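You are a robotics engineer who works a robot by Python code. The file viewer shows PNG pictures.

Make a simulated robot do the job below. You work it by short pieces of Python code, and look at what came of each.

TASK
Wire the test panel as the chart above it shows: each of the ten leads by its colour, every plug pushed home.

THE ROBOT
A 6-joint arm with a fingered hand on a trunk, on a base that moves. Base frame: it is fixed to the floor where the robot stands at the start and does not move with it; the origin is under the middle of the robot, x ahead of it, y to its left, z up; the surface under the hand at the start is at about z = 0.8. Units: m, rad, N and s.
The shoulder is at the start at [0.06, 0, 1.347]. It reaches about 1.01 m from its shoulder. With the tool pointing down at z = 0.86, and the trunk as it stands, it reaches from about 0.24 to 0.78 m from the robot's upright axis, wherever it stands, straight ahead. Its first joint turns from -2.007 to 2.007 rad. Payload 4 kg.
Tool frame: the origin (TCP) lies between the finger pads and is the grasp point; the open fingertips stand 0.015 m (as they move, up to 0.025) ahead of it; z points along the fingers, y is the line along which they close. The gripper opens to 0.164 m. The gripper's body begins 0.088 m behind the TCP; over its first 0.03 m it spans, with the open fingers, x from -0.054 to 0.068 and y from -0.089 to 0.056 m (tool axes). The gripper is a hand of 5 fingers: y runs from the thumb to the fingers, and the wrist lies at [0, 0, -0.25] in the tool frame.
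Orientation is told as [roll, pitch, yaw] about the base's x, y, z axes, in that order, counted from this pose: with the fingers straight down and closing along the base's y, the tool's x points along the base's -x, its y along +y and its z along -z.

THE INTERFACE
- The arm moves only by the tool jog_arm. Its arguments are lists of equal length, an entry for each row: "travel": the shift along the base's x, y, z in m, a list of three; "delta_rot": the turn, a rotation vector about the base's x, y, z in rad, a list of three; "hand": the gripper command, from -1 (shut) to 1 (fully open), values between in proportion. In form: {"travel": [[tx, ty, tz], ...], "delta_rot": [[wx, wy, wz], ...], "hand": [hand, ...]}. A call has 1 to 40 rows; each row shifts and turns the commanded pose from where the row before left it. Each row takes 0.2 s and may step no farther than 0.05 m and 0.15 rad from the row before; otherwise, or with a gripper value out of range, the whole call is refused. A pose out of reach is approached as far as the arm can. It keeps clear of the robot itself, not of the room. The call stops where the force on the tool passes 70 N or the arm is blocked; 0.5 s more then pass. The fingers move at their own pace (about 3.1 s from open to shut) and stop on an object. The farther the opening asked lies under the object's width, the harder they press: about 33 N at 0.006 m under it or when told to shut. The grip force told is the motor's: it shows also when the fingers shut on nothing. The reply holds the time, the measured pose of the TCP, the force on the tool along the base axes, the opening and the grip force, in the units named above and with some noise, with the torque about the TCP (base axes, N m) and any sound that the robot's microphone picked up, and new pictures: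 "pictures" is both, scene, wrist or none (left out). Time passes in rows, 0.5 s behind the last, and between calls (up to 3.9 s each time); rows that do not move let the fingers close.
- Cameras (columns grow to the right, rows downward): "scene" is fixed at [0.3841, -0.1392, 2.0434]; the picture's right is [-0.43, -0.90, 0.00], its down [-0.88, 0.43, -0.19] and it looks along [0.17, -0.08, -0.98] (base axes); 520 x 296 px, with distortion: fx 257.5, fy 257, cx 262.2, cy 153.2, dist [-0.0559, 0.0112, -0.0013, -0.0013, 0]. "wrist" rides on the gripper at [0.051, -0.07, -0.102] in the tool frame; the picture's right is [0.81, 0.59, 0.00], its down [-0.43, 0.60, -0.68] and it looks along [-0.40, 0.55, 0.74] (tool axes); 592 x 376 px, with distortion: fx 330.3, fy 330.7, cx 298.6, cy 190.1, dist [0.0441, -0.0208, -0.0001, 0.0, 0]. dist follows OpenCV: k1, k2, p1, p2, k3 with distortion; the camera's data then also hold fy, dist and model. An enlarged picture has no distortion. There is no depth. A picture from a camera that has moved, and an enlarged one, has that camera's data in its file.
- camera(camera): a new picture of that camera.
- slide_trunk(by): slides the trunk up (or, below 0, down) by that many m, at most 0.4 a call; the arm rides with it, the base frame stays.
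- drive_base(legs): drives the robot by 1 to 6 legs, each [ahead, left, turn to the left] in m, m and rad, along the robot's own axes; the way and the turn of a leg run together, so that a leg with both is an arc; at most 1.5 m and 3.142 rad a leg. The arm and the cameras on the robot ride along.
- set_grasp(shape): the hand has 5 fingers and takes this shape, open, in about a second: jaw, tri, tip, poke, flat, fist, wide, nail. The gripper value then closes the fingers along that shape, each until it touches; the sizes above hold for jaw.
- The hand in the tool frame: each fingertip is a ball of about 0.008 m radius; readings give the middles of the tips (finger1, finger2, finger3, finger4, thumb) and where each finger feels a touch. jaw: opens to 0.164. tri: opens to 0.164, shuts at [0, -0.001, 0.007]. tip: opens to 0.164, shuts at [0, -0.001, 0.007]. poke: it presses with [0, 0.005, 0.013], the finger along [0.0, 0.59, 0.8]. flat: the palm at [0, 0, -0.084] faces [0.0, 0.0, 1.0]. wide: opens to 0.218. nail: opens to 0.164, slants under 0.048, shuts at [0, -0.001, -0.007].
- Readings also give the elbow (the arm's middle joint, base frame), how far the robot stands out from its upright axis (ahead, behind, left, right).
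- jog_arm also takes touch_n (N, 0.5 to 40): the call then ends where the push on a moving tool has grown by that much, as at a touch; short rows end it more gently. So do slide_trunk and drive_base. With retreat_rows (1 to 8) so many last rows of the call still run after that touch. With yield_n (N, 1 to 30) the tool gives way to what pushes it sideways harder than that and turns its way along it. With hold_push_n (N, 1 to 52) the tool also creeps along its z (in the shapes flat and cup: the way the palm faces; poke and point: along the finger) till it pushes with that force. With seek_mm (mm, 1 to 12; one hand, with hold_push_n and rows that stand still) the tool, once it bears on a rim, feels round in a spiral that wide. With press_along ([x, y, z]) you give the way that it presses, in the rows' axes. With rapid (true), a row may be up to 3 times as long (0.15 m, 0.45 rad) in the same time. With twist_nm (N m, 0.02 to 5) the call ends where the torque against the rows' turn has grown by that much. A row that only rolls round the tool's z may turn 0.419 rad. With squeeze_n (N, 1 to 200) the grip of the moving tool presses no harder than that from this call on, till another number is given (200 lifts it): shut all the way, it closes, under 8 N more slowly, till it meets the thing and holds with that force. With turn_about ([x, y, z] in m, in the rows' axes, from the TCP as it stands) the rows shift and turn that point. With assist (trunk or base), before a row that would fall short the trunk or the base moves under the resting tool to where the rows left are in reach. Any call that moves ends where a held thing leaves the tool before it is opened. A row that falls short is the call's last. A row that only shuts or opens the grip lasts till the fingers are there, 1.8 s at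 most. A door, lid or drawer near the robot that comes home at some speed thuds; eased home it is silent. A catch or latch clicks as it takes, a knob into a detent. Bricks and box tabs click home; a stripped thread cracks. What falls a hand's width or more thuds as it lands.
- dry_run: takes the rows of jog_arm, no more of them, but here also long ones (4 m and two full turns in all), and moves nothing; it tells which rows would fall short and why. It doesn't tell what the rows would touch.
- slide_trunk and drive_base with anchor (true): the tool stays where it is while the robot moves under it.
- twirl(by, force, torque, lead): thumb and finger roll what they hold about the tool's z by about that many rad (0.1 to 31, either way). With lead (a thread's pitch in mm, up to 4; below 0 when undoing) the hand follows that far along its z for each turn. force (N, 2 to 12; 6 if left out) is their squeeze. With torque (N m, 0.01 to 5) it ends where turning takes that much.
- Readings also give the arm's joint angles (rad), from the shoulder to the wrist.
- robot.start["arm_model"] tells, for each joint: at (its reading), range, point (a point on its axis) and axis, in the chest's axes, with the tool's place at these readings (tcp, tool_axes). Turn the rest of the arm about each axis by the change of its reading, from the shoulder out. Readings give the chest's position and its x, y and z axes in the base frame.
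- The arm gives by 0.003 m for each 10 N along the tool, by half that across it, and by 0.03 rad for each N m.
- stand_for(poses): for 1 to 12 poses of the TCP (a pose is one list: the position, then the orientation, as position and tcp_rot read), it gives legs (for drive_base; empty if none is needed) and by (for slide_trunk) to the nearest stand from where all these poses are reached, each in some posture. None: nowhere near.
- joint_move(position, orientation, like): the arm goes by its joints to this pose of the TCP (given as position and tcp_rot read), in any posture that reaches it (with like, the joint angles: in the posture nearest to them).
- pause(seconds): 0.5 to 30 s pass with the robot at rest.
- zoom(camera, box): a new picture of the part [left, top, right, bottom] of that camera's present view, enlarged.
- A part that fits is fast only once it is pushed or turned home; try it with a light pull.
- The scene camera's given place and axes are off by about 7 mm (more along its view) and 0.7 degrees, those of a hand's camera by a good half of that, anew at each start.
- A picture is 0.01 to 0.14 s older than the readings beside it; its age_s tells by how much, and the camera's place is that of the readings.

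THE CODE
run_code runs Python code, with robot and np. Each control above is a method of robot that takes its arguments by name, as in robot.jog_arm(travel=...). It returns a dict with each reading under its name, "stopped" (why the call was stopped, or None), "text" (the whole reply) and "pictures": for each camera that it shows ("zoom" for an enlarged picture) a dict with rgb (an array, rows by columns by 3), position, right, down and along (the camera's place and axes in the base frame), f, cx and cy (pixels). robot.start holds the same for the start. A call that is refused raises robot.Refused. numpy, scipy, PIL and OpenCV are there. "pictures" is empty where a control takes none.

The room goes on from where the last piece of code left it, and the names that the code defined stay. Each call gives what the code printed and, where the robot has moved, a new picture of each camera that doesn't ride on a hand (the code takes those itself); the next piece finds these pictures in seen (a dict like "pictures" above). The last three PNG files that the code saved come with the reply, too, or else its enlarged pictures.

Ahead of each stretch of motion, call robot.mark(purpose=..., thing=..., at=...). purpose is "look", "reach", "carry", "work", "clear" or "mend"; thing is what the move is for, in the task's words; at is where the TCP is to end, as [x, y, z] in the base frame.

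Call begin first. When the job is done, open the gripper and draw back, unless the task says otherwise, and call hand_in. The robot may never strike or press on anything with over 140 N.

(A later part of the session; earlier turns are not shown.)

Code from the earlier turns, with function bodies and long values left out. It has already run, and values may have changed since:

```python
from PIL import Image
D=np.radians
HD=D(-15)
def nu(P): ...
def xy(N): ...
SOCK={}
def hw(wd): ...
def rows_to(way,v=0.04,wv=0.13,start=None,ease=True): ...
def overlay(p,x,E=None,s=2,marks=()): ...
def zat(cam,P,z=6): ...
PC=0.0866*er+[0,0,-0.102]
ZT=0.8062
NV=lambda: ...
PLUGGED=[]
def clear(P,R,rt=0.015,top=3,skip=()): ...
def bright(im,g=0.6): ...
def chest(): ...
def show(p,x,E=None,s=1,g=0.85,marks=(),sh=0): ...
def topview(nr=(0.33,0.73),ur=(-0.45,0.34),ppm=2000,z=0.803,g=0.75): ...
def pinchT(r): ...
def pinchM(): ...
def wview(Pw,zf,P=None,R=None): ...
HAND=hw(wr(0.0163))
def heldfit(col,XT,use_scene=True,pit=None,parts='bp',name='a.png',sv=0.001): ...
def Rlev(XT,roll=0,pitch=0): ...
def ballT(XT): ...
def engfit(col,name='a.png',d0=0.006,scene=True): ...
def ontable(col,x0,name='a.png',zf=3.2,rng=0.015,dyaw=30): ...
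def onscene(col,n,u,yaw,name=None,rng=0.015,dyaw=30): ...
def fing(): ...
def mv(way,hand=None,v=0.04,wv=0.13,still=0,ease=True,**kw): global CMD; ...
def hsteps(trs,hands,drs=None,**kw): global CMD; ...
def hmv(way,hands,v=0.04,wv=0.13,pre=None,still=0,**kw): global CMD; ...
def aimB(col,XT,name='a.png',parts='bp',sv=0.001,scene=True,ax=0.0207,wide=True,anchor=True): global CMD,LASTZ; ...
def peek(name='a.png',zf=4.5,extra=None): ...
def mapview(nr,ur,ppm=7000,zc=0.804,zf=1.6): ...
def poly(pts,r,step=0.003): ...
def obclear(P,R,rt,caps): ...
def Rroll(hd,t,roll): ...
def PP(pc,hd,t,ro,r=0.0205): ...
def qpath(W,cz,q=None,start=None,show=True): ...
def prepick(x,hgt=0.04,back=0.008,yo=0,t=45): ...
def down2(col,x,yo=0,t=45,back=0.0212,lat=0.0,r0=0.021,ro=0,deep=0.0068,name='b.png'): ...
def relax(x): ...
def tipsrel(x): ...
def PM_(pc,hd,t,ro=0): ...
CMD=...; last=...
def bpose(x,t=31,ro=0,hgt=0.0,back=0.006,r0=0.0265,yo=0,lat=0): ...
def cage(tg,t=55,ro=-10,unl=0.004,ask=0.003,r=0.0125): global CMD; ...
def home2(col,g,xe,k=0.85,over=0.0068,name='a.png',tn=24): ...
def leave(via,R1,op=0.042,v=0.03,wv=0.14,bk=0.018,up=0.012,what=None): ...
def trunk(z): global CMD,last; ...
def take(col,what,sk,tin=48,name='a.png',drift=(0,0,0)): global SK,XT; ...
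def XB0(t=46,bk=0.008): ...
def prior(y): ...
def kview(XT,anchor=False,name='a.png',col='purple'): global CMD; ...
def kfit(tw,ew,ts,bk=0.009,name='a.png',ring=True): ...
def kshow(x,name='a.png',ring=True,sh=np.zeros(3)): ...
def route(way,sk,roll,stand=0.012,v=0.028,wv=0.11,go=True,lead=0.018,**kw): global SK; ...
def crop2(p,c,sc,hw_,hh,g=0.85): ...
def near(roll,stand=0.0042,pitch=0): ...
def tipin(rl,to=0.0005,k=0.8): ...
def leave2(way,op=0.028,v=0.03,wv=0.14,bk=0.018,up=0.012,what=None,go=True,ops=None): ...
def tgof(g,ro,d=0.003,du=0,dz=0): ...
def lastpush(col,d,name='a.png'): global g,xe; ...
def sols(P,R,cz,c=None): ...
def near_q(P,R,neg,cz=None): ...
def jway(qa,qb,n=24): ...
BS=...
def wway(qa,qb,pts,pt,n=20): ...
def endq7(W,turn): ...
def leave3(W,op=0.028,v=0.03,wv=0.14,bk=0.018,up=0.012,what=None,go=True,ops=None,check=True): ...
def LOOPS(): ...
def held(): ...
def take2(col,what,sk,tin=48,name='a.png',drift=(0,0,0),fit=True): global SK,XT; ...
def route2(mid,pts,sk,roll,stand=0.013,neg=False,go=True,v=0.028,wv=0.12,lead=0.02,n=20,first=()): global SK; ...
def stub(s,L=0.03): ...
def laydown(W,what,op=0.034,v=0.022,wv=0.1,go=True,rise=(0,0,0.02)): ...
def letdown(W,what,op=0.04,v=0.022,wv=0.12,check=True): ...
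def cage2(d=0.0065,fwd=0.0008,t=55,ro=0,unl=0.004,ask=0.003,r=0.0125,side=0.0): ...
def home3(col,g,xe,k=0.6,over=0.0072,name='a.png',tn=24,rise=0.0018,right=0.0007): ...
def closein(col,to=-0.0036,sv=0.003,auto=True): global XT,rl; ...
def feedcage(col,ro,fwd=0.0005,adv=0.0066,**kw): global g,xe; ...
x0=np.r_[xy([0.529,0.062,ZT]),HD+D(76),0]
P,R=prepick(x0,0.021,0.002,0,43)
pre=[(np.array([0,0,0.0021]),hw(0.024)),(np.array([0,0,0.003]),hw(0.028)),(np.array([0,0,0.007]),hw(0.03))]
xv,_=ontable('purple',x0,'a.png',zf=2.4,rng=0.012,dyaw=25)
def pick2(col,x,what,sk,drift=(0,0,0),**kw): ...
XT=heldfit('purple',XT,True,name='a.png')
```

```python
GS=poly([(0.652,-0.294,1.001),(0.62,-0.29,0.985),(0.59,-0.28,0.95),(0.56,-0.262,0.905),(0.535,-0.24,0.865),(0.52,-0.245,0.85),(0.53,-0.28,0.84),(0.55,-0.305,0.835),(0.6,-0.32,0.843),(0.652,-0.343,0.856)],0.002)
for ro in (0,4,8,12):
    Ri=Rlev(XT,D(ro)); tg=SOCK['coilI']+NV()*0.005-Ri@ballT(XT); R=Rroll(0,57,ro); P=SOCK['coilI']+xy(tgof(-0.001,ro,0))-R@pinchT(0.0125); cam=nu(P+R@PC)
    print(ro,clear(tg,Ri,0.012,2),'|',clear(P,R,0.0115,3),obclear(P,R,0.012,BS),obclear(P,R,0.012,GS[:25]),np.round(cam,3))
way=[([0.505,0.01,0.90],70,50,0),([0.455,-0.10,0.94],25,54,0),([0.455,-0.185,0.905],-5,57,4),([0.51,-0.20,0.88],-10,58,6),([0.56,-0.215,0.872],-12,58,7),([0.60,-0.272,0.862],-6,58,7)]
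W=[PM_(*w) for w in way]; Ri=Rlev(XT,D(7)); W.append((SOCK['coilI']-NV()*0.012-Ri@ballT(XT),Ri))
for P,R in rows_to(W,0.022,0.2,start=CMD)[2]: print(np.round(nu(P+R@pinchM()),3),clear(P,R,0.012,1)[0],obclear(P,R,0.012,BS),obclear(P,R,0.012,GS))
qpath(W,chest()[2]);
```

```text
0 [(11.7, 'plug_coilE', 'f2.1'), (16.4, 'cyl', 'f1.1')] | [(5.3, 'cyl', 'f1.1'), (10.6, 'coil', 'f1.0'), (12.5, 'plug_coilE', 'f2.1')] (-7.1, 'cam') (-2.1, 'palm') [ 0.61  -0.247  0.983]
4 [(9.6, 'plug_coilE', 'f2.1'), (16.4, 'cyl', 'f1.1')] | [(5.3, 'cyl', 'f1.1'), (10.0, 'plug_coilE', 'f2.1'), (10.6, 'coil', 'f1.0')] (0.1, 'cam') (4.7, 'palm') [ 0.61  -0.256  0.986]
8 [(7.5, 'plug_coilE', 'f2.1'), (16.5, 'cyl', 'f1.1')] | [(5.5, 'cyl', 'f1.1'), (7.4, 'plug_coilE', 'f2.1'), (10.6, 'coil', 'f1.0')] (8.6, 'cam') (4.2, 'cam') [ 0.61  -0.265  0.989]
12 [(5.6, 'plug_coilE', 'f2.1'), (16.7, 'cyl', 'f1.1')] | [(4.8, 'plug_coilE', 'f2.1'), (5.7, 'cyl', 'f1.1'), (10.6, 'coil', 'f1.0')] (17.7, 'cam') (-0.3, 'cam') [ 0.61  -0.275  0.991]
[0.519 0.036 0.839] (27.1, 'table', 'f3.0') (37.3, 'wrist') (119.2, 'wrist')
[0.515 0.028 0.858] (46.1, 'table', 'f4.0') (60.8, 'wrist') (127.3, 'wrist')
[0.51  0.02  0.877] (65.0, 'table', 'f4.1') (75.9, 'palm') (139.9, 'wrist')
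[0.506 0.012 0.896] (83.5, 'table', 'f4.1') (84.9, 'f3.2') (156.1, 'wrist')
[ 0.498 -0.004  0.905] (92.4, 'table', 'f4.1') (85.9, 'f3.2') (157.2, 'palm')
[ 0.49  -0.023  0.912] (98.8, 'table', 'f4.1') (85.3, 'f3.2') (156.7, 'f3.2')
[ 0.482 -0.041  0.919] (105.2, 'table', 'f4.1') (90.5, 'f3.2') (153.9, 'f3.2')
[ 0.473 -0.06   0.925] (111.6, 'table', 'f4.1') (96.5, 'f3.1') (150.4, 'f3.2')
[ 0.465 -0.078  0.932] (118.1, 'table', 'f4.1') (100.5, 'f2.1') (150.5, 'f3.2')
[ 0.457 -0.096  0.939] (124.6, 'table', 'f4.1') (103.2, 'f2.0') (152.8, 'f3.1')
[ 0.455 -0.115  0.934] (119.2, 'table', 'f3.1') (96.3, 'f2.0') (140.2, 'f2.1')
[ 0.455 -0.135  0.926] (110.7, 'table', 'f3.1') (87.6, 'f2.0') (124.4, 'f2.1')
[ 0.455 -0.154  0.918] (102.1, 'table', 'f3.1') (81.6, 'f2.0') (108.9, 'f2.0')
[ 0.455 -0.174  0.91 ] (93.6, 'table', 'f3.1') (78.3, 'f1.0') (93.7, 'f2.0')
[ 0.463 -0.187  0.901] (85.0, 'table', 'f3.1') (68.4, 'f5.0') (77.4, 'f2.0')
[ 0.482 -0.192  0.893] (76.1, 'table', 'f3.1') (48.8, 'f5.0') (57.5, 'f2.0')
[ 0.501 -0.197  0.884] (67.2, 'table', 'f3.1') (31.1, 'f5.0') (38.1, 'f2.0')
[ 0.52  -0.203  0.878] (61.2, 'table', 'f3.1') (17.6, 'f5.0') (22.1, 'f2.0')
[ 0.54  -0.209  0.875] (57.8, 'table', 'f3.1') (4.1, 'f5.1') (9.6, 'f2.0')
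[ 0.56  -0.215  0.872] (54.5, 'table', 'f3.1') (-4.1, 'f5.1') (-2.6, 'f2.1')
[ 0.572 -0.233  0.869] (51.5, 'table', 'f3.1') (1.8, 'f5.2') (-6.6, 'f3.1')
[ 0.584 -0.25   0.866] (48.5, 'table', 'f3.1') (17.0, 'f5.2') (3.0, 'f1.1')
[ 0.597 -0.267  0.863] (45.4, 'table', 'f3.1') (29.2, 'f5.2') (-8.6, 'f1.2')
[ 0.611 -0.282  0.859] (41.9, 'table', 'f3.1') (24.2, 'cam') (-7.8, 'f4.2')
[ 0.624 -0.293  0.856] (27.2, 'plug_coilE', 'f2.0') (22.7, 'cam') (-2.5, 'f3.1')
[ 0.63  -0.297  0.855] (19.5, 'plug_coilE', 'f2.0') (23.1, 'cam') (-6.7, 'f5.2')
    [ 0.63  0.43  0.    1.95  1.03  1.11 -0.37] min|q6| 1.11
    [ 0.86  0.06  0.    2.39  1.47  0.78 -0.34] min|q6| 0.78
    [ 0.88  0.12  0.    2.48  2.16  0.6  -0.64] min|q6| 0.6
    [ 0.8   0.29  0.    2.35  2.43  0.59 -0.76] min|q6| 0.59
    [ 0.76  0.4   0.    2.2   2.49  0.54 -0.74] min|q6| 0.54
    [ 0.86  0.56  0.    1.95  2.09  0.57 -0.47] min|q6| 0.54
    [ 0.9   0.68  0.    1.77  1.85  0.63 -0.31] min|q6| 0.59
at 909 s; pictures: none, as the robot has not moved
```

```python
robot.mark(purpose='carry',thing='purple plug to ignition coil IN',at=(SOCK['coilI']-NV()*0.05).tolist())
ok=route(way,'coilI',7,stand=0.014,v=0.024,lead=0.014)
zs=zat('scene',xy([0.6,-0.27,0.9]),6); Image.fromarray(bright(overlay(zs,None,None,2.5),0.8)).save('b.png')
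if ok: XT,rl=aimB('purple',XT)
```

```text
clear (20.9, 'plug_coilE', 'f2.0') blue (-1.6, 'f5.1') orange (93.6, 'f1.1') in [(8.3, 'plug_coilE', 'f2.1'), (16.9, 'cyl', 'f1.1')]
t 915.8 nu [ 0.628  -0.2965  0.8646] err [-0.1  1.3 -0.2] F [0.5 0.3 0.3] stop None []
r [ 8.5 10.1 12.7 11.4 11.8] z [5.3 4.8 5.  4.7 6.2] pair gap 17.5 w 0.0105 g 8.1 touch(fwd,left,up) 3:[ 2.3 -5.9  2.1] 4:[3.2 7.1 2.2]
cands [(np.float64(29.4), [-0.4, 6.0]), (np.float64(28.0), [0.4, 7.2]), (np.float64(28.0), [-0.7, 6.7]), (np.float64(27.7), [-1.1, 7.5]), (np.float64(27.4), [-0.1, 5.9])]
ring [-0.  -1.2  0.3] 96 scene [ 0.4 -0.1  0.1] 0.91 | ball rel [-15.3   2.    2.9] yaw 0.3 pitch 5.9 pinch [-21.3   0.6   0.2] [34, 35] 0.42 [0.3 0.2 0.5 0.4 0.8] sh [-0.1 -0.1  0. ]
at 917 s; pictures: scene, b.png, a.png
```

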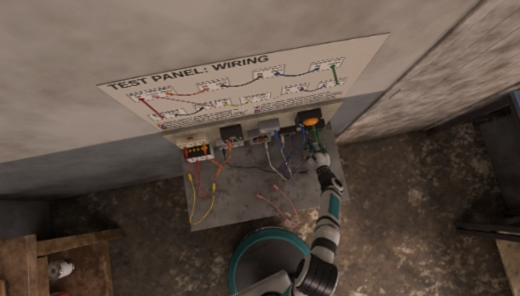

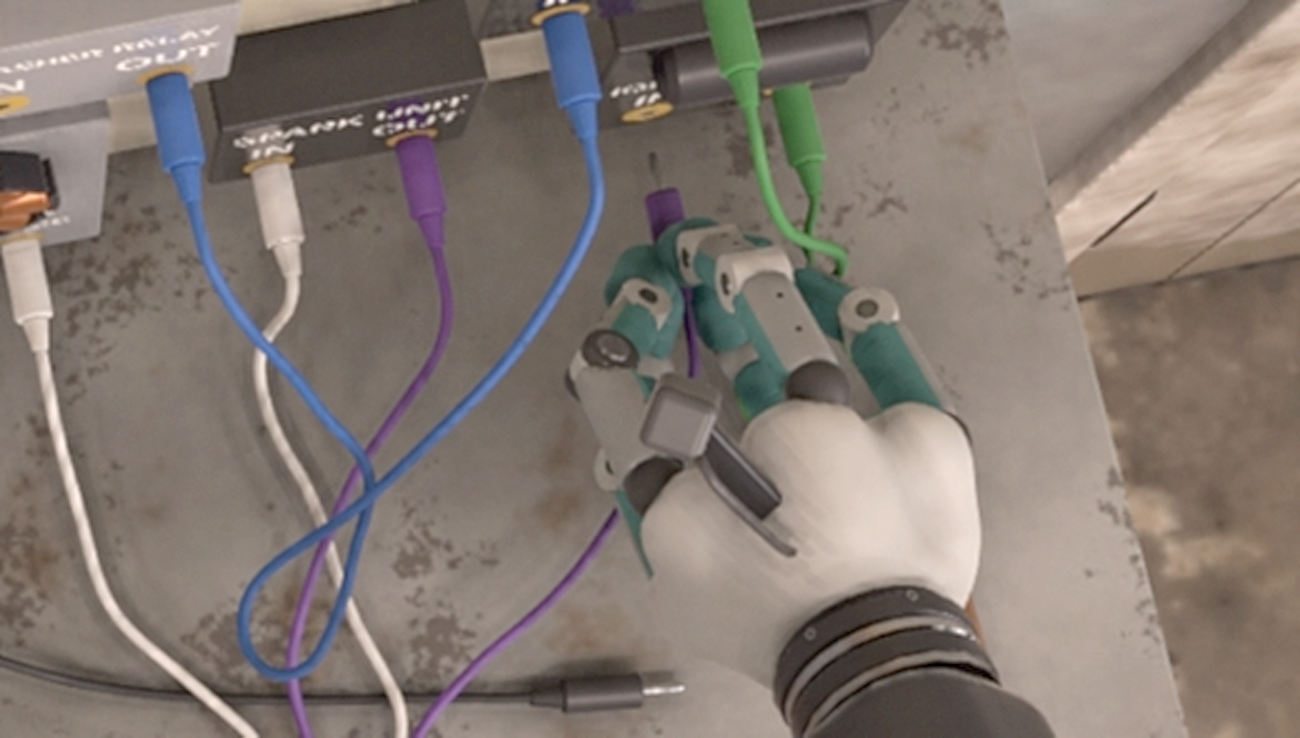

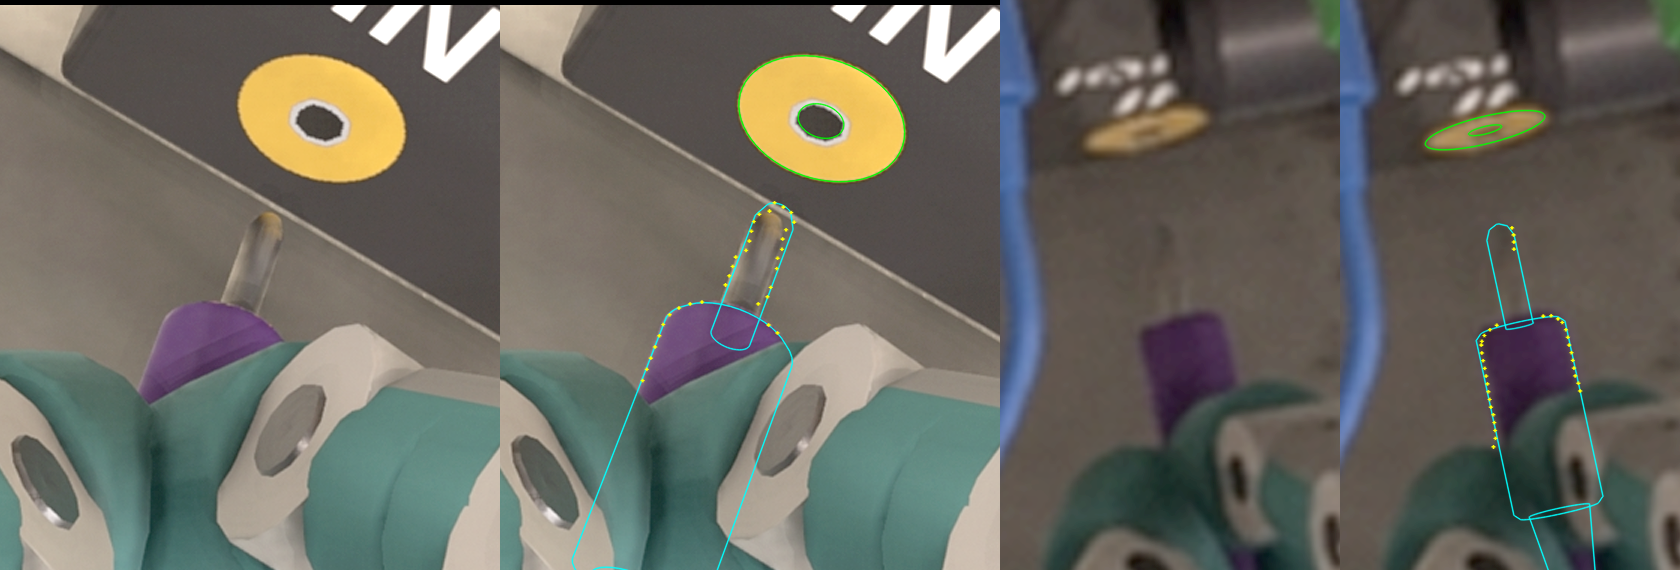

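```python
kview(XT,True,'a.png','purple')
```

```text
ring [ 0. -0.  0.] 96 scene [ 0.2 -0.   0.1] 0.91
at 919 s; pictures: a.png
```

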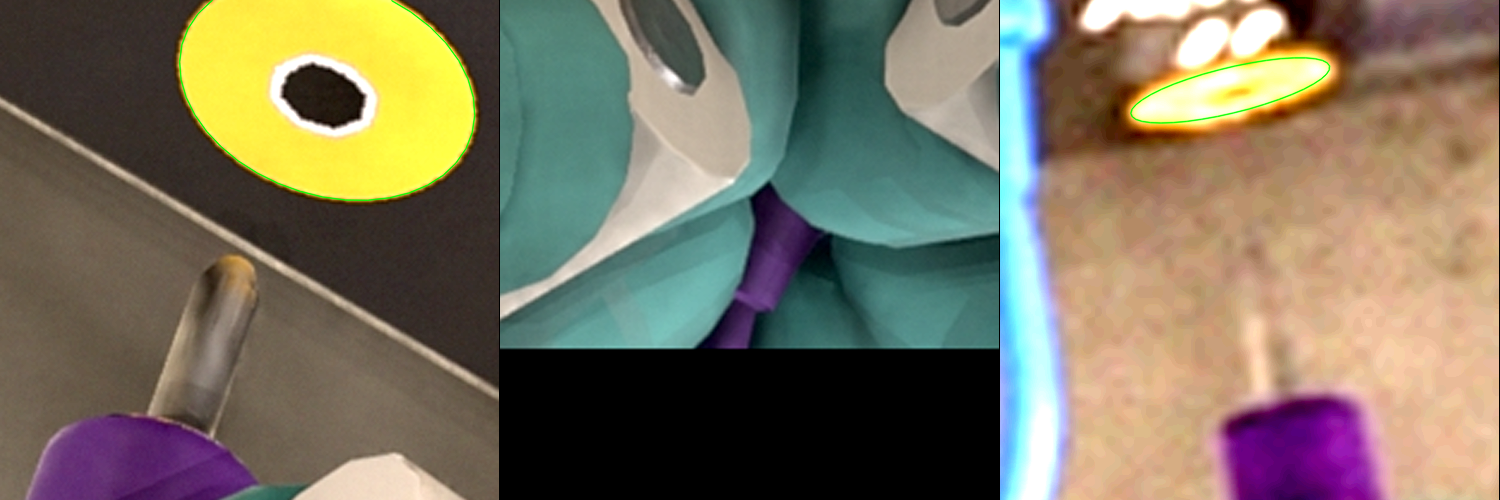

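```python
XT=kfit((226,288),(755,297),(1260,259),bk=0.022)
```

```text
ball rel [-13.8   1.4  -0.4] yaw 0.5 pitch 0.3 pinch [-22.6   1.3  -1. ] t_in 58.4 res [ 0.7  0.4 -0.8 -0.2 -1.7  0.1  1.9 -1.  -0.2 -0.  -0.5 -1.   0.2]
at 919 s; pictures: a.png
```

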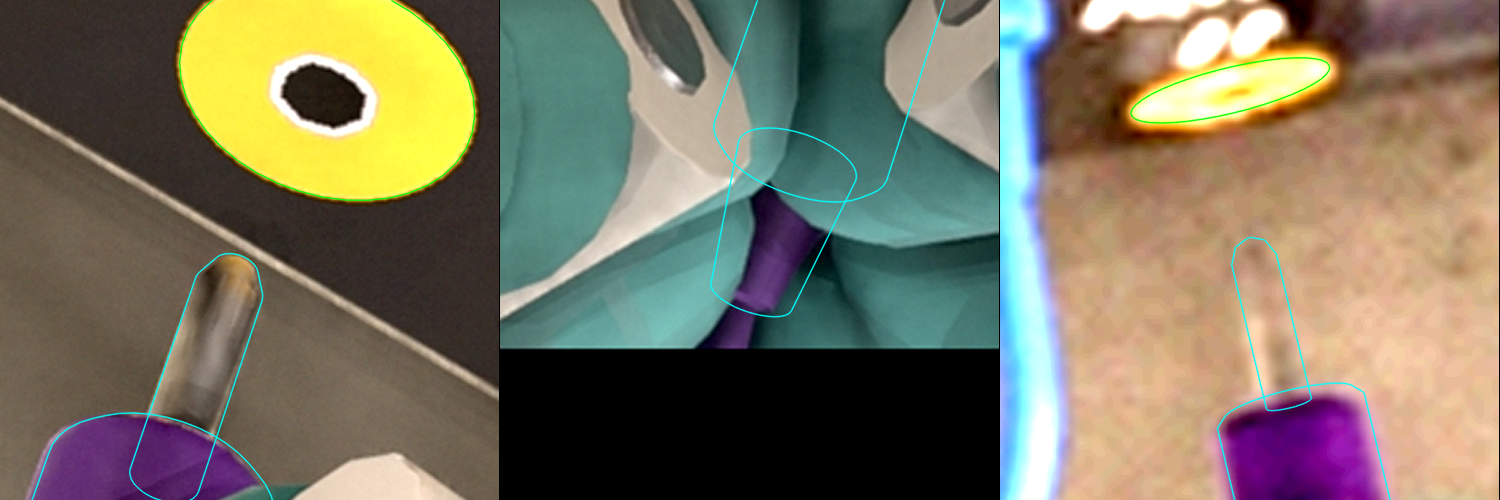

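```python
robot.mark(purpose='work',thing='purple plug into ignition coil IN',at=(CMD[0]+NV()*0.028).tolist())
mv([(CMD[0]+xy([0.0102,-0.0014,-0.0002]),CMD[1])],v=0.004,ease=False); fing()
XTa,rl=aimB('purple',XT,'b.png',wide=False)
kview(XT,True,'a.png','purple')
```

```text
t 920.0 nu [ 0.6367 -0.2962  0.8647] err [-1.5  1.3  0.5] F [ 0.2  0.  -0.3] stop None []
r [ 8.5 10.1 12.7 11.4 11.8] z [5.3 4.8 5.  4.7 6.2] pair gap 17.5 w 0.0105 g 7.6 touch(fwd,left,up) 3:[ 2.9 -5.5  2.5] 4:[4.7 6.3 2.4]
cands [(np.float64(30.7), [2.2, 12.7])]
ring [ 0.1 -0.3  0.2] 87 scene [ 0.4 -0.1  0.1] 0.92 | ball rel [-5.4  1.2  1.4] yaw 0.3 pitch 4.0 pinch [-21.7   0.7   0. ] [35, 59] 0.33 [0.3 0.2 0.5 0.4 0.9] sh [-0.1 -0.  -0. ]
ring [-0. -0. -0.] 86 scene [ 0.4 -0.1  0.1] 0.91
at 922 s; pictures: scene, b.png, a.png
```

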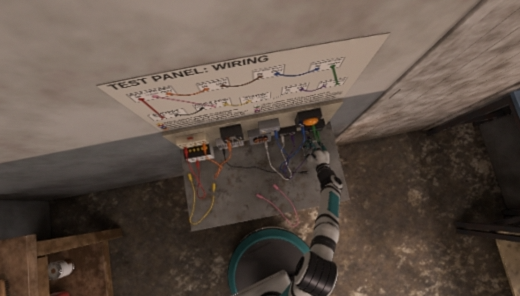

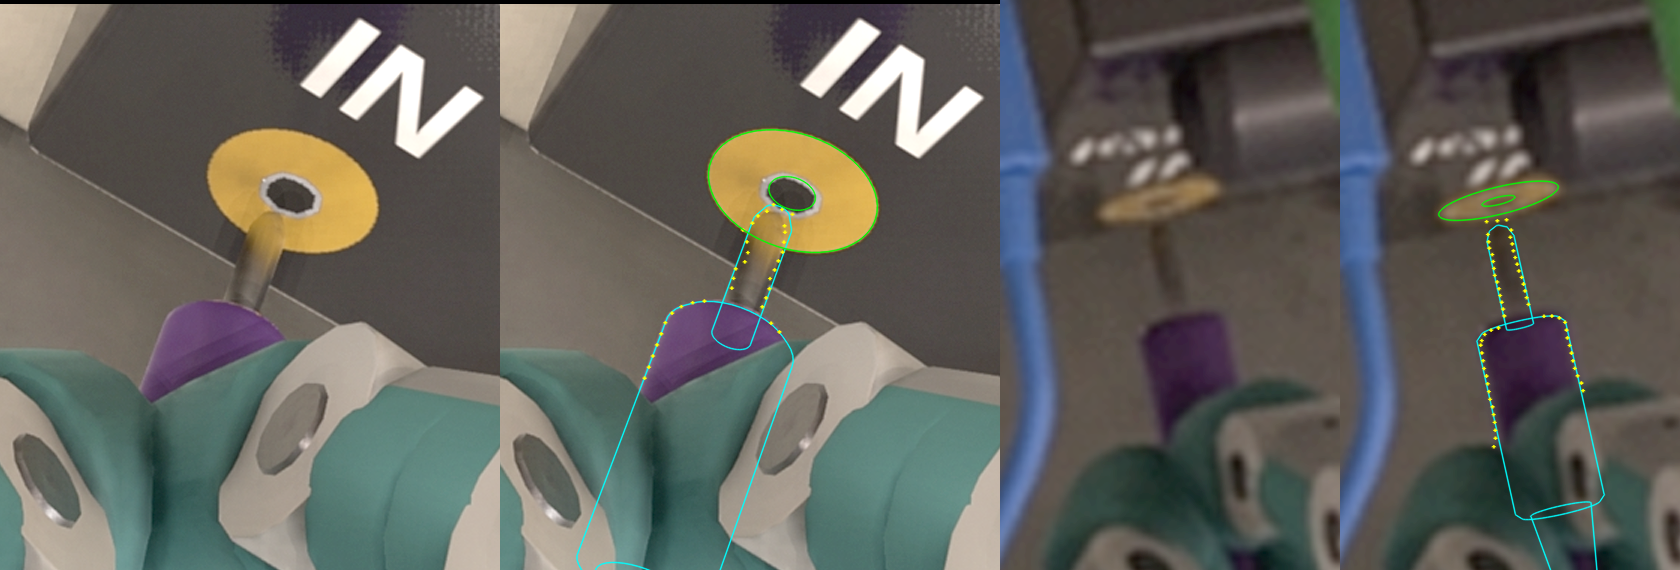

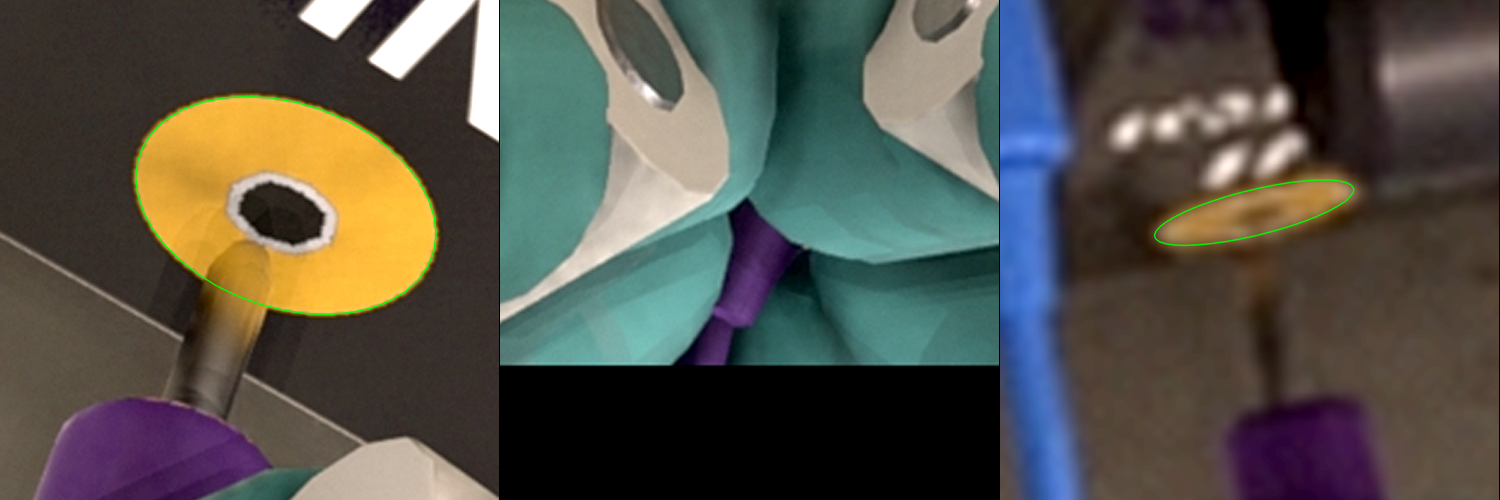

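```python
XT=kfit((239,273),(733,315),(1261,272),bk=0.022)
```

```text
ball rel [-4.6  1.  -0.3] yaw 0.6 pitch 0.3 pinch [-22.2   1.3  -1.2] t_in 58.4 res [ 0.5  0.3 -0.9 -0.1 -1.3 -0.2  1.9 -1.1 -0.1 -0.1 -0.5 -0.7  0.1]
at 922 s; pictures: a.png
```

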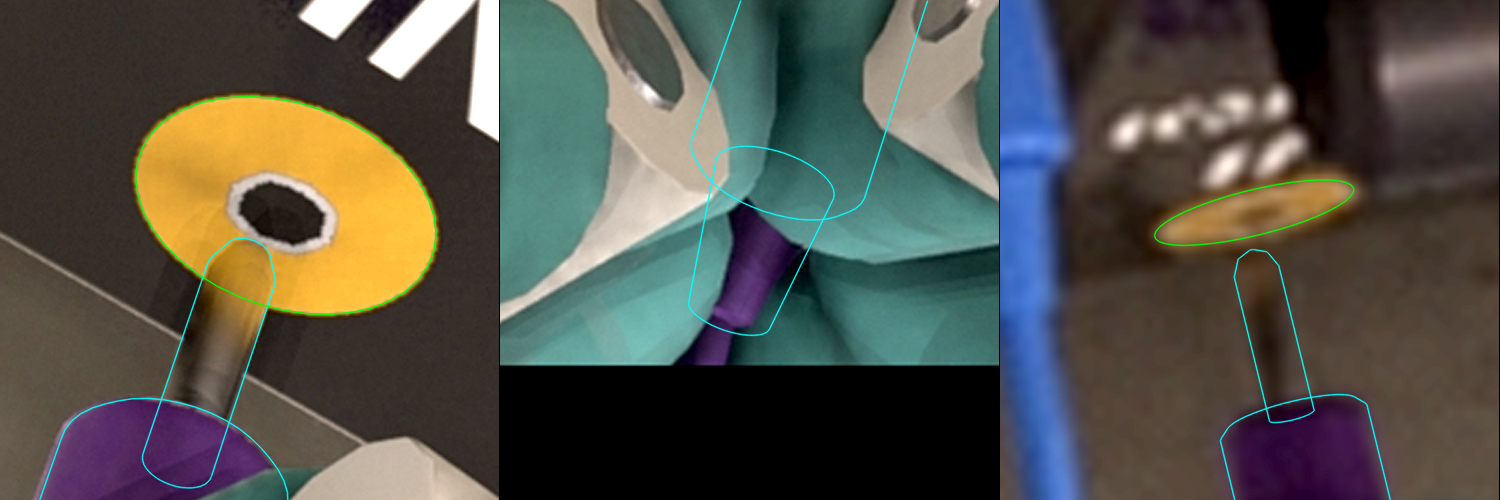

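```python
tipin(np.array([-0.0048,0.0011,0.0]),to=0.0004,k=1.0); peek('a.png'); print(nu(np.array(last['contact_force'])))
```

```text
t 925.6 nu [ 0.6421 -0.299   0.8647] err [-0.6 -1.3  0.5] F [-1.2  0.3  0.8] stop None []
r [ 8.5 10.1 12.7 11.4 11.8] z [5.3 4.8 5.  4.7 6.2] pair gap 17.5 w 0.0105 g 8.3 touch(fwd,left,up) 3:[ 2.6 -4.4  2.4] 4:[3.5 5.9 2.7]
[-1.2146  0.308   0.8   ]
at 926 s; pictures: scene, a.png
```

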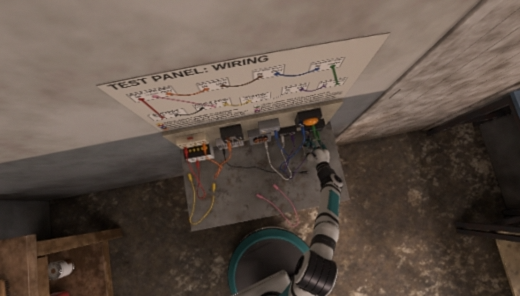

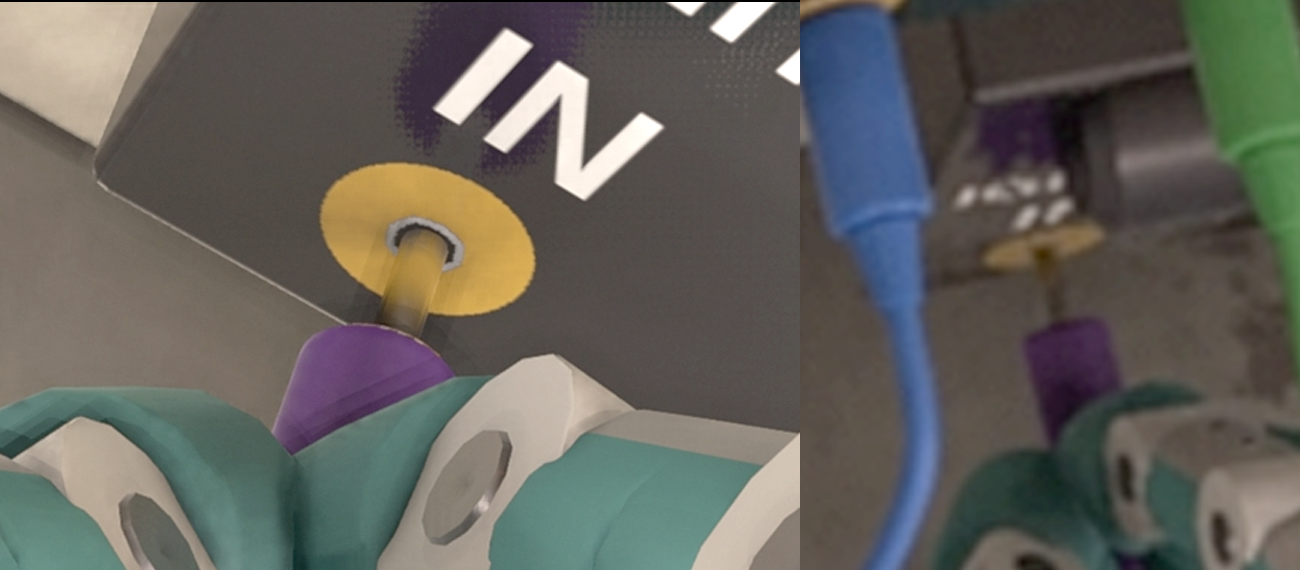

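```python
mv([(CMD[0]+NV()*0.0066,CMD[1])],v=0.0023,ease=False); fing()
g,xe=engfit('purple','a.png',0.007)
```

```text
t 928.6 nu [ 0.6484 -0.2997  0.8642] err [-0.7 -1.5 -0.2] F [-3.8  0.  -0.2] stop None []
r [ 8.5 10.1 12.7 11.4 11.8] z [5.3 4.8 5.  4.7 6.2] pair gap 17.5 w 0.0105 g 8.0 touch(fwd,left,up) 3:[ 3.2 -4.2  2.2] 4:[3.2 6.4 2.5]
gap 7.0 yaw -0.0 pitch -1.7 pinch rel [-40.5  -0.1  -2.1] ring [-0.1 -1.2  0.3] 75 [13, 28] [0.3 0.3 0.8 1.  2.3]
at 929 s; pictures: scene, a.png
```

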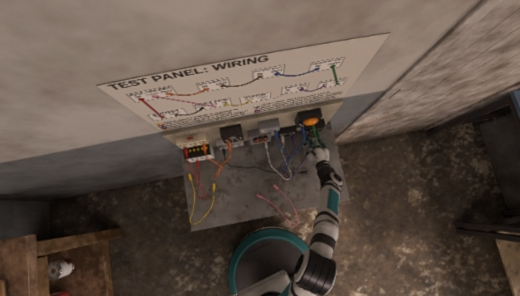

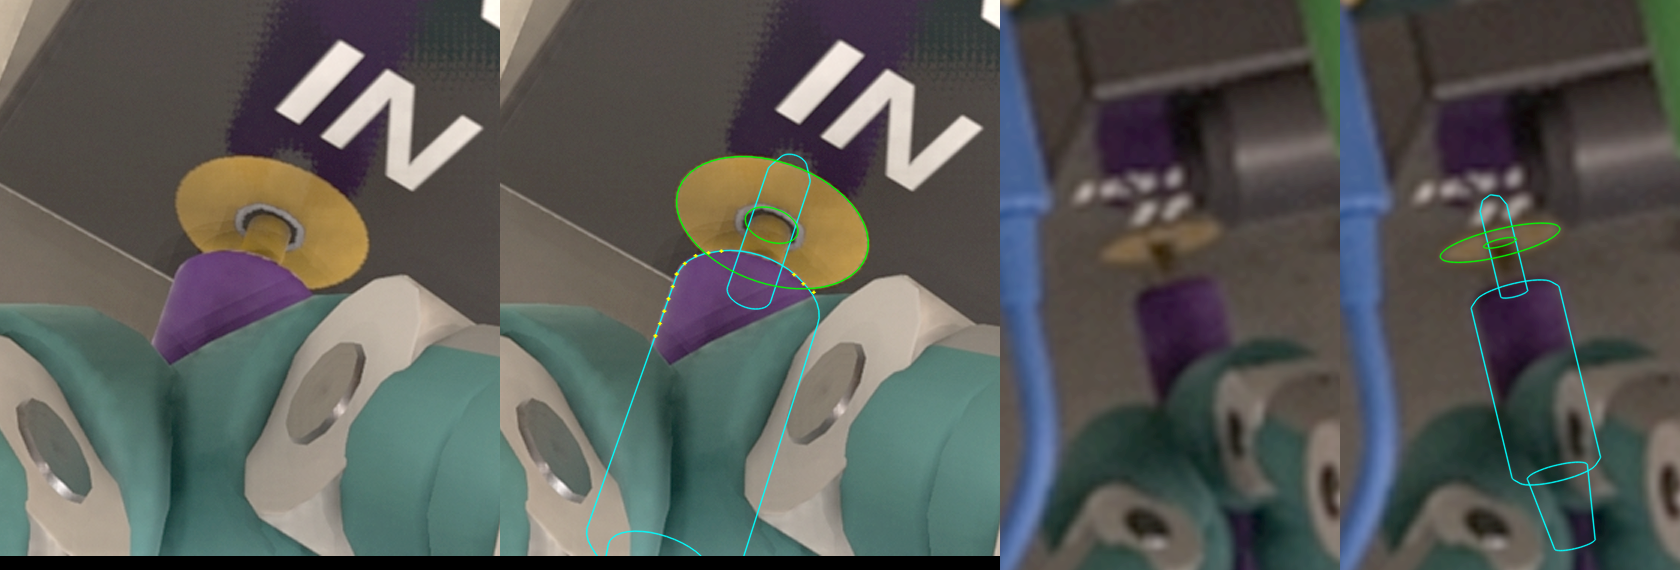

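```python
sn,g,xe=home3('purple',g,xe,k=0.3,rise=0.0012,right=0.0003); print(sn,PLUGGED)
```

```text
t 932.3 nu [ 0.6569 -0.2995  0.8656] err [-6.3 -0.8  0.3] F [-14.3   0.5  -1.1] stop None ['heard: snap']
r [ 8.5 10.1 12.3 11.4 11.8] z [5.3 4.8 5.2 4.7 6.2] pair gap 16.1 w 0.0105 g 7.9 touch(fwd,left,up) 3:[ 1.4 -6.   1.9] 4:[2.6 5.  1.4]
t 933.4 nu [ 0.6543 -0.2989  0.8657] err [ 1.6 -0.2 -0. ] F [ 0.3  0.6 -0.7] stop None []
r [ 8.5 10.1 12.3 10.2 11.8] z [5.3 4.8 5.2 5.8 6.2] pair gap 15.4 w 0.0104 g 7.9 touch(fwd,left,up) 3:[ 1.8 -4.8  2.7] 4:[3.2 6.3 3.4]
gap 0.5 yaw 1.4 pitch -3.6 pinch rel [-33.9  -0.2  -0.5] ring [0. 0. 0.] None [12, 30] [0.2 0.3 0.6 1.3 2.5]
True ['coilE', 'spaI', 'lampI', 'flaO', 'keyI', 'fusO', 'staP', 'spaO', 'lampE', 'regE', 'bat+', 'fusI', 'coilI']
at 934 s; pictures: scene, a.png
```

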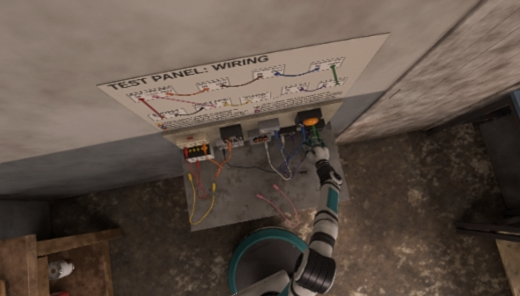

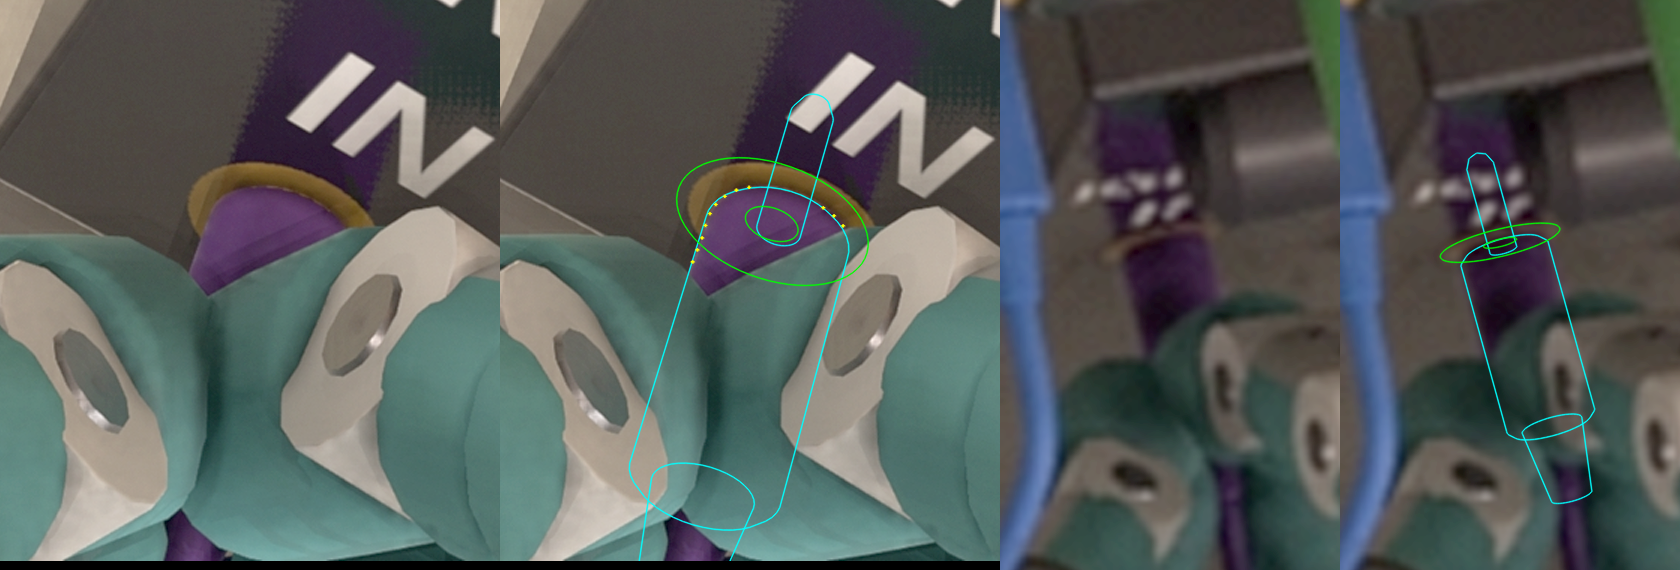

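```python
mv([(CMD[0]-NV()*0.0026,CMD[1])],v=0.005,ease=False); fing(); peek('a.png')
Image.fromarray(topview()).save('b.png')
```

```text
t 936.1 nu [ 0.6536 -0.2997  0.8659] err [ 2.8 -0.9  0.2] F [ 6.   2.1 -0.3] stop None []
r [ 8.5 10.1 12.  10.2 11.8] z [5.3 4.8 5.3 5.8 6.2] pair gap 15.6 w 0.0106 g 7.8 touch(fwd,left,up) 3:[ 1.3 -6.2  2.4] 4:[2.9 6.7 3. ]
at 941 s; pictures: scene, a.png, b.png
```

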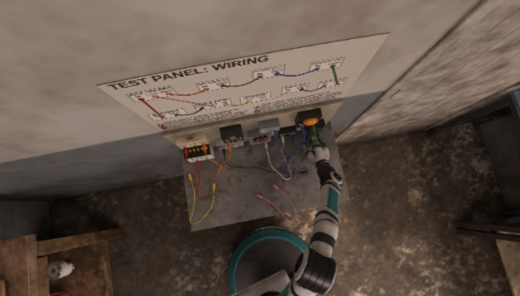

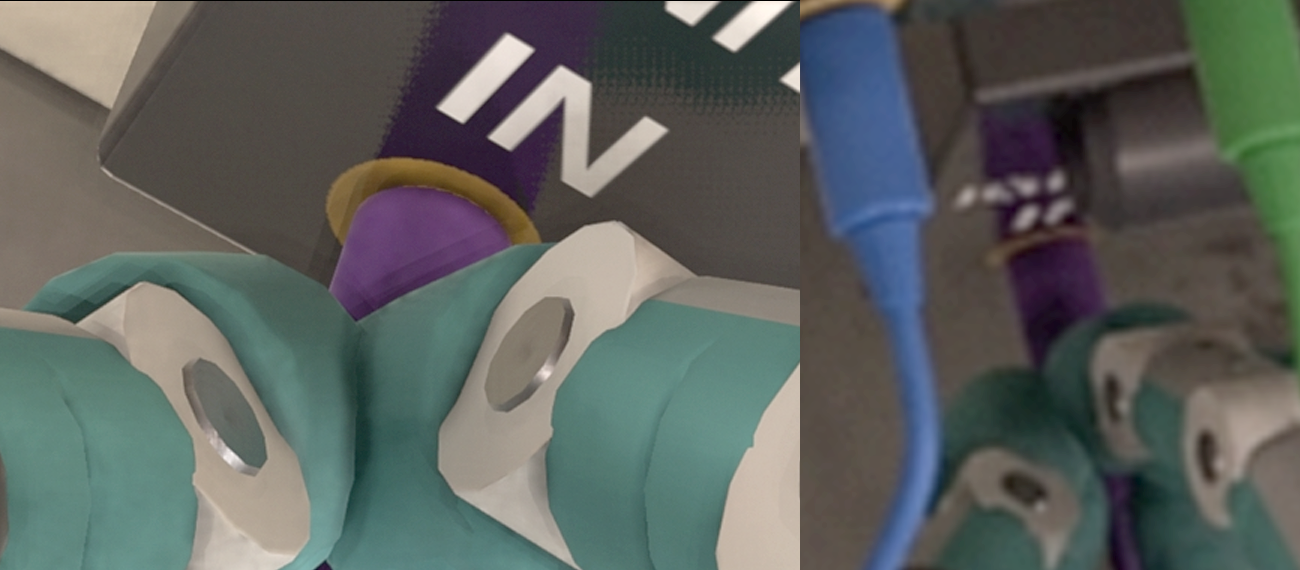

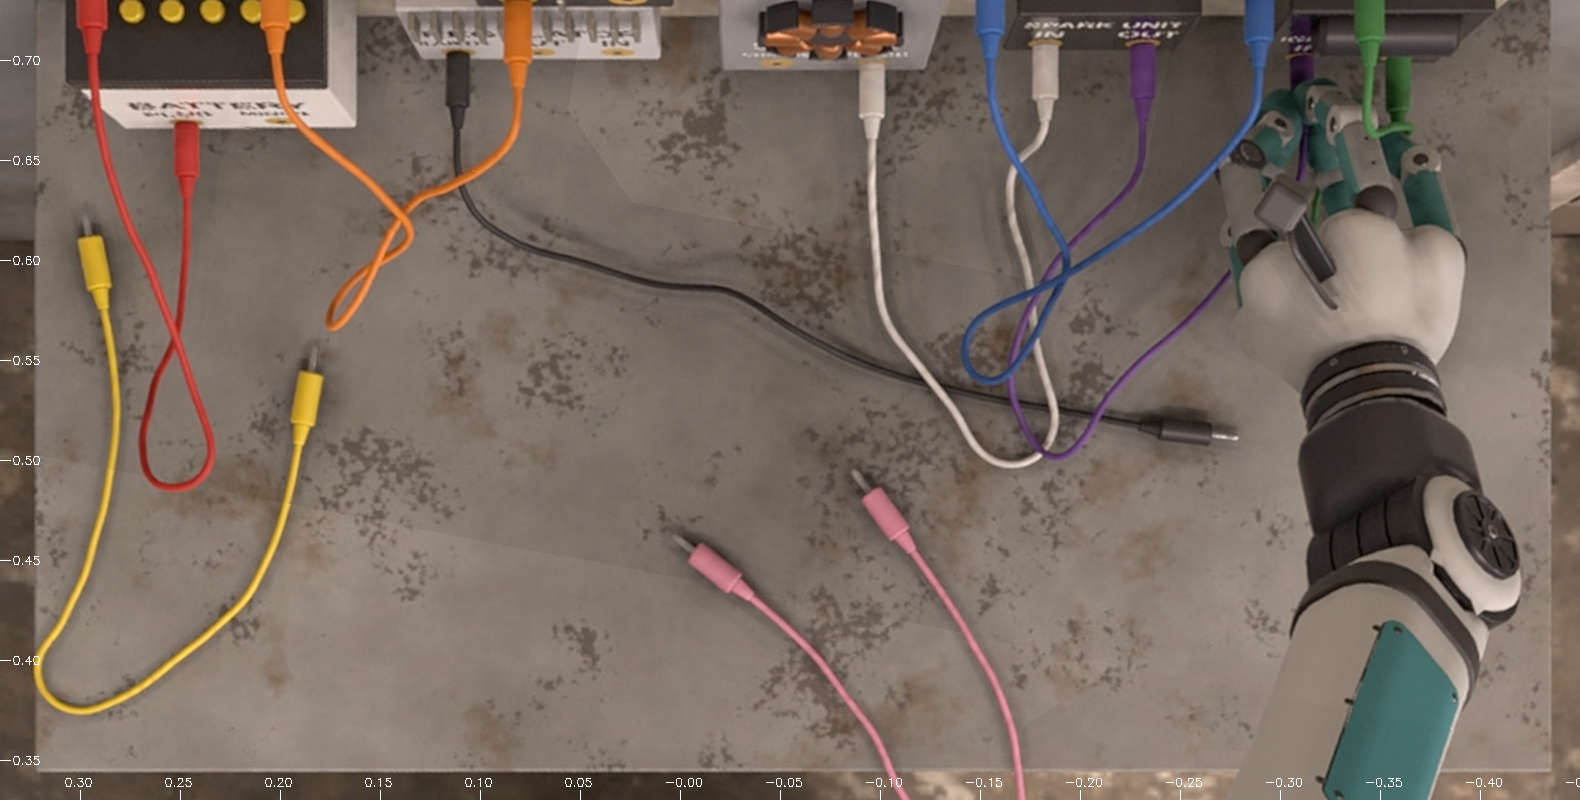

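```python
xk,i=onscene('black',0.514,-0.252,-96,'a.png',0,10)
VS=poly([(0.652,-0.298,0.856),(0.62,-0.29,0.845),(0.585,-0.262,0.825),(0.55,-0.228,0.81),(0.52,-0.205,0.806),(0.502,-0.19,0.806),(0.53,-0.165,0.806),(0.58,-0.175,0.82),(0.63,-0.213,0.85),(0.656,-0.221,0.866)],0.002)
print(last['joint angles'])
xk=np.r_[xy([0.514,-0.252,ZT]),HD+D(-96),0]
A0=PP([0.57,-0.288,0.885],-3,57,6); A=PP([0.50,-0.275,0.895],-6,55,5); B=PP([0.462,-0.245,0.868],-96,33,0); E_=bpose(xk,32,0,0.03,0.008)
qa=near_q(*A,False); qb=near_q(*B,True); print(np.round(qa,2),np.round(qb,2))
W1,Q=wway(qa,qb,[(0.465,-0.27,0.895)],pinchT(0.0205),16); print(np.round(Q.min(0),2),np.round(Q.max(0),2))
W=[A0,A]+W1+[E_]
for P,R in rows_to(W,0.025,0.25,start=CMD)[2]: print(np.round(nu(P+R@pinchT(0.02)),3),clear(P,R,0.024,1,skip=('plug_coilI',))[0],obclear(P,R,0.024,BS),obclear(P,R,0.024,GS))
for nm,(P,R) in [('grab',bpose(xk,32)),('lay',PP([0.442,-0.235,0.809],-106,33,0)),('pick',PP([0.449,-0.215,0.809],-115,43,0))]: print(nm,np.round(near_q(P,R,True),2),obclear(P,R,0.024,BS),obclear(P,R,0.024,GS),obclear(P,R,0.024,VS))
```

```text
black nu [ 0.5142 -0.2516  0.8064] yaw -96.5 [49] 0.17 [0.1 0.2 0.4 0.5 1.7]
[0.88, 0.712, 0.0, 1.702, 1.845, 0.613, -0.274]
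[ 0.99  0.31  0.    2.18  1.86  0.58 -0.37] [ 0.52  0.43  0.    1.88  2.38 -0.89  0.66]
[ 0.52  0.18  0.    1.88  1.9  -0.89 -0.3 ] [0.96 0.43 0.   2.23 2.38 0.49 0.66]
[ 0.638 -0.295  0.854] (8.6, 'plug_coilE', 'f2.0') (16.4, 'cam') (-9.6, 'f3.1')
[ 0.616 -0.293  0.864] (27.3, 'plug_coilE', 'f2.0') (32.1, 'cam') (0.1, 'f4.2')
[ 0.594 -0.291  0.874] (49.8, 'plug_coilE', 'f2.0') (32.0, 'f5.2') (-4.6, 'f4.2')
[ 0.572 -0.288  0.884] (66.4, 'table', 'f3.1') (33.8, 'f5.2') (-1.8, 'f4.1')
[ 0.549 -0.284  0.888] (70.8, 'table', 'f3.1') (45.9, 'f5.1') (-9.9, 'f5.0')
[ 0.525 -0.28   0.892] (74.6, 'table', 'f3.1') (58.0, 'f5.1') (10.4, 'f5.0')
[ 0.501 -0.275  0.895] (78.4, 'table', 'f3.1') (72.3, 'f5.1') (31.6, 'f5.0')
[ 0.49  -0.274  0.895] (80.0, 'table', 'f3.1') (74.8, 'f5.1') (36.7, 'f5.0')
[ 0.479 -0.272  0.895] (81.6, 'table', 'f3.1') (77.6, 'f5.1') (42.9, 'f5.0')
[ 0.468 -0.271  0.895] (81.9, 'table', 'f3.0') (78.4, 'f5.2') (50.9, 'f5.0')
[ 0.464 -0.265  0.889] (76.3, 'table', 'f3.0') (74.0, 'f5.2') (47.7, 'f5.1')
[ 0.464 -0.257  0.881] (69.0, 'table', 'f3.0') (65.4, 'f4.2') (41.8, 'f5.1')
[ 0.463 -0.25   0.873] (62.1, 'table', 'f3.0') (51.1, 'f4.2') (36.6, 'f4.0')
[ 0.468 -0.246  0.865] (54.1, 'table', 'f4.0') (37.9, 'f4.2') (25.4, 'f4.1')
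[ 0.49  -0.247  0.854] (43.1, 'table', 'f4.0') (21.0, 'f4.2') (3.1, 'f4.0')
[ 0.507 -0.248  0.845] (34.3, 'table', 'f4.0') (7.8, 'f4.2') (-10.3, 'f5.2')
[ 0.514 -0.248  0.841] (30.5, 'table', 'f4.0') (1.2, 'palm') (-3.9, 'f5.2')
grab [ 0.51  0.64  0.    1.7   2.39 -0.87  0.68] (-5.6, 'palm') (1.6, 'f5.2') (-2.3, 'f4.1')
lay [ 0.51  0.53  0.    1.89  2.37 -0.9   0.89] (41.4, 'f4.2') (20.1, 'f5.2') (17.9, 'f4.2')
pick [ 0.4   0.65  0.    1.78  2.33 -1.13  1.11] (15.0, 'palm') (15.6, 'f5.2') (3.5, 'f4.1')
at 943 s; pictures: a.png
```

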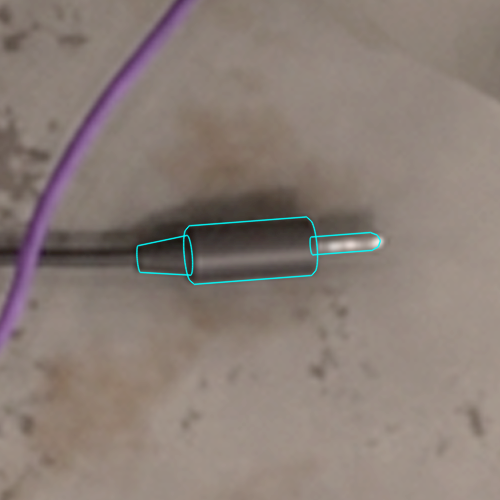

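```python
leave3(W,op=0.035,what='black plug for battery minus',v=0.028,check=False,ops=[hw(0.028)]*7+[hw(0.035)],up=0.008)
z=wview(xk[:3],3.0); Image.fromarray(np.hstack([bright(overlay(z,None,None,1.5),0.7),show(z,xk,None,1.5,0.7)])).save('a.png')
zs=zat('scene',xy([0.55,-0.25,0.88]),6); Image.fromarray(bright(overlay(zs,None,None,2.5),0.8)).save('b.png')
```

```text
clear (15.8, 'plug_coilE', 'f2.0') [('BS', (1.2, 'palm')), ('OS', (162.6, 'wrist')), ('GS', (-9.3, 'f5.0')), ('KS', (30.3, 'f4.0')), ('VS', (22.6, 'f4.0')), ('RS', (318.9, 'wrist'))]
t 948.5 nu [ 0.5128 -0.2589  0.8555] err [-0.5 -0.4 -0.3] F [-0.   0.9 -0.2] stop None [] q [0.508, 0.579, 0.0, 1.702, 2.417, -0.909, 0.635]
at 948 s; pictures: scene, a.png, b.png
```

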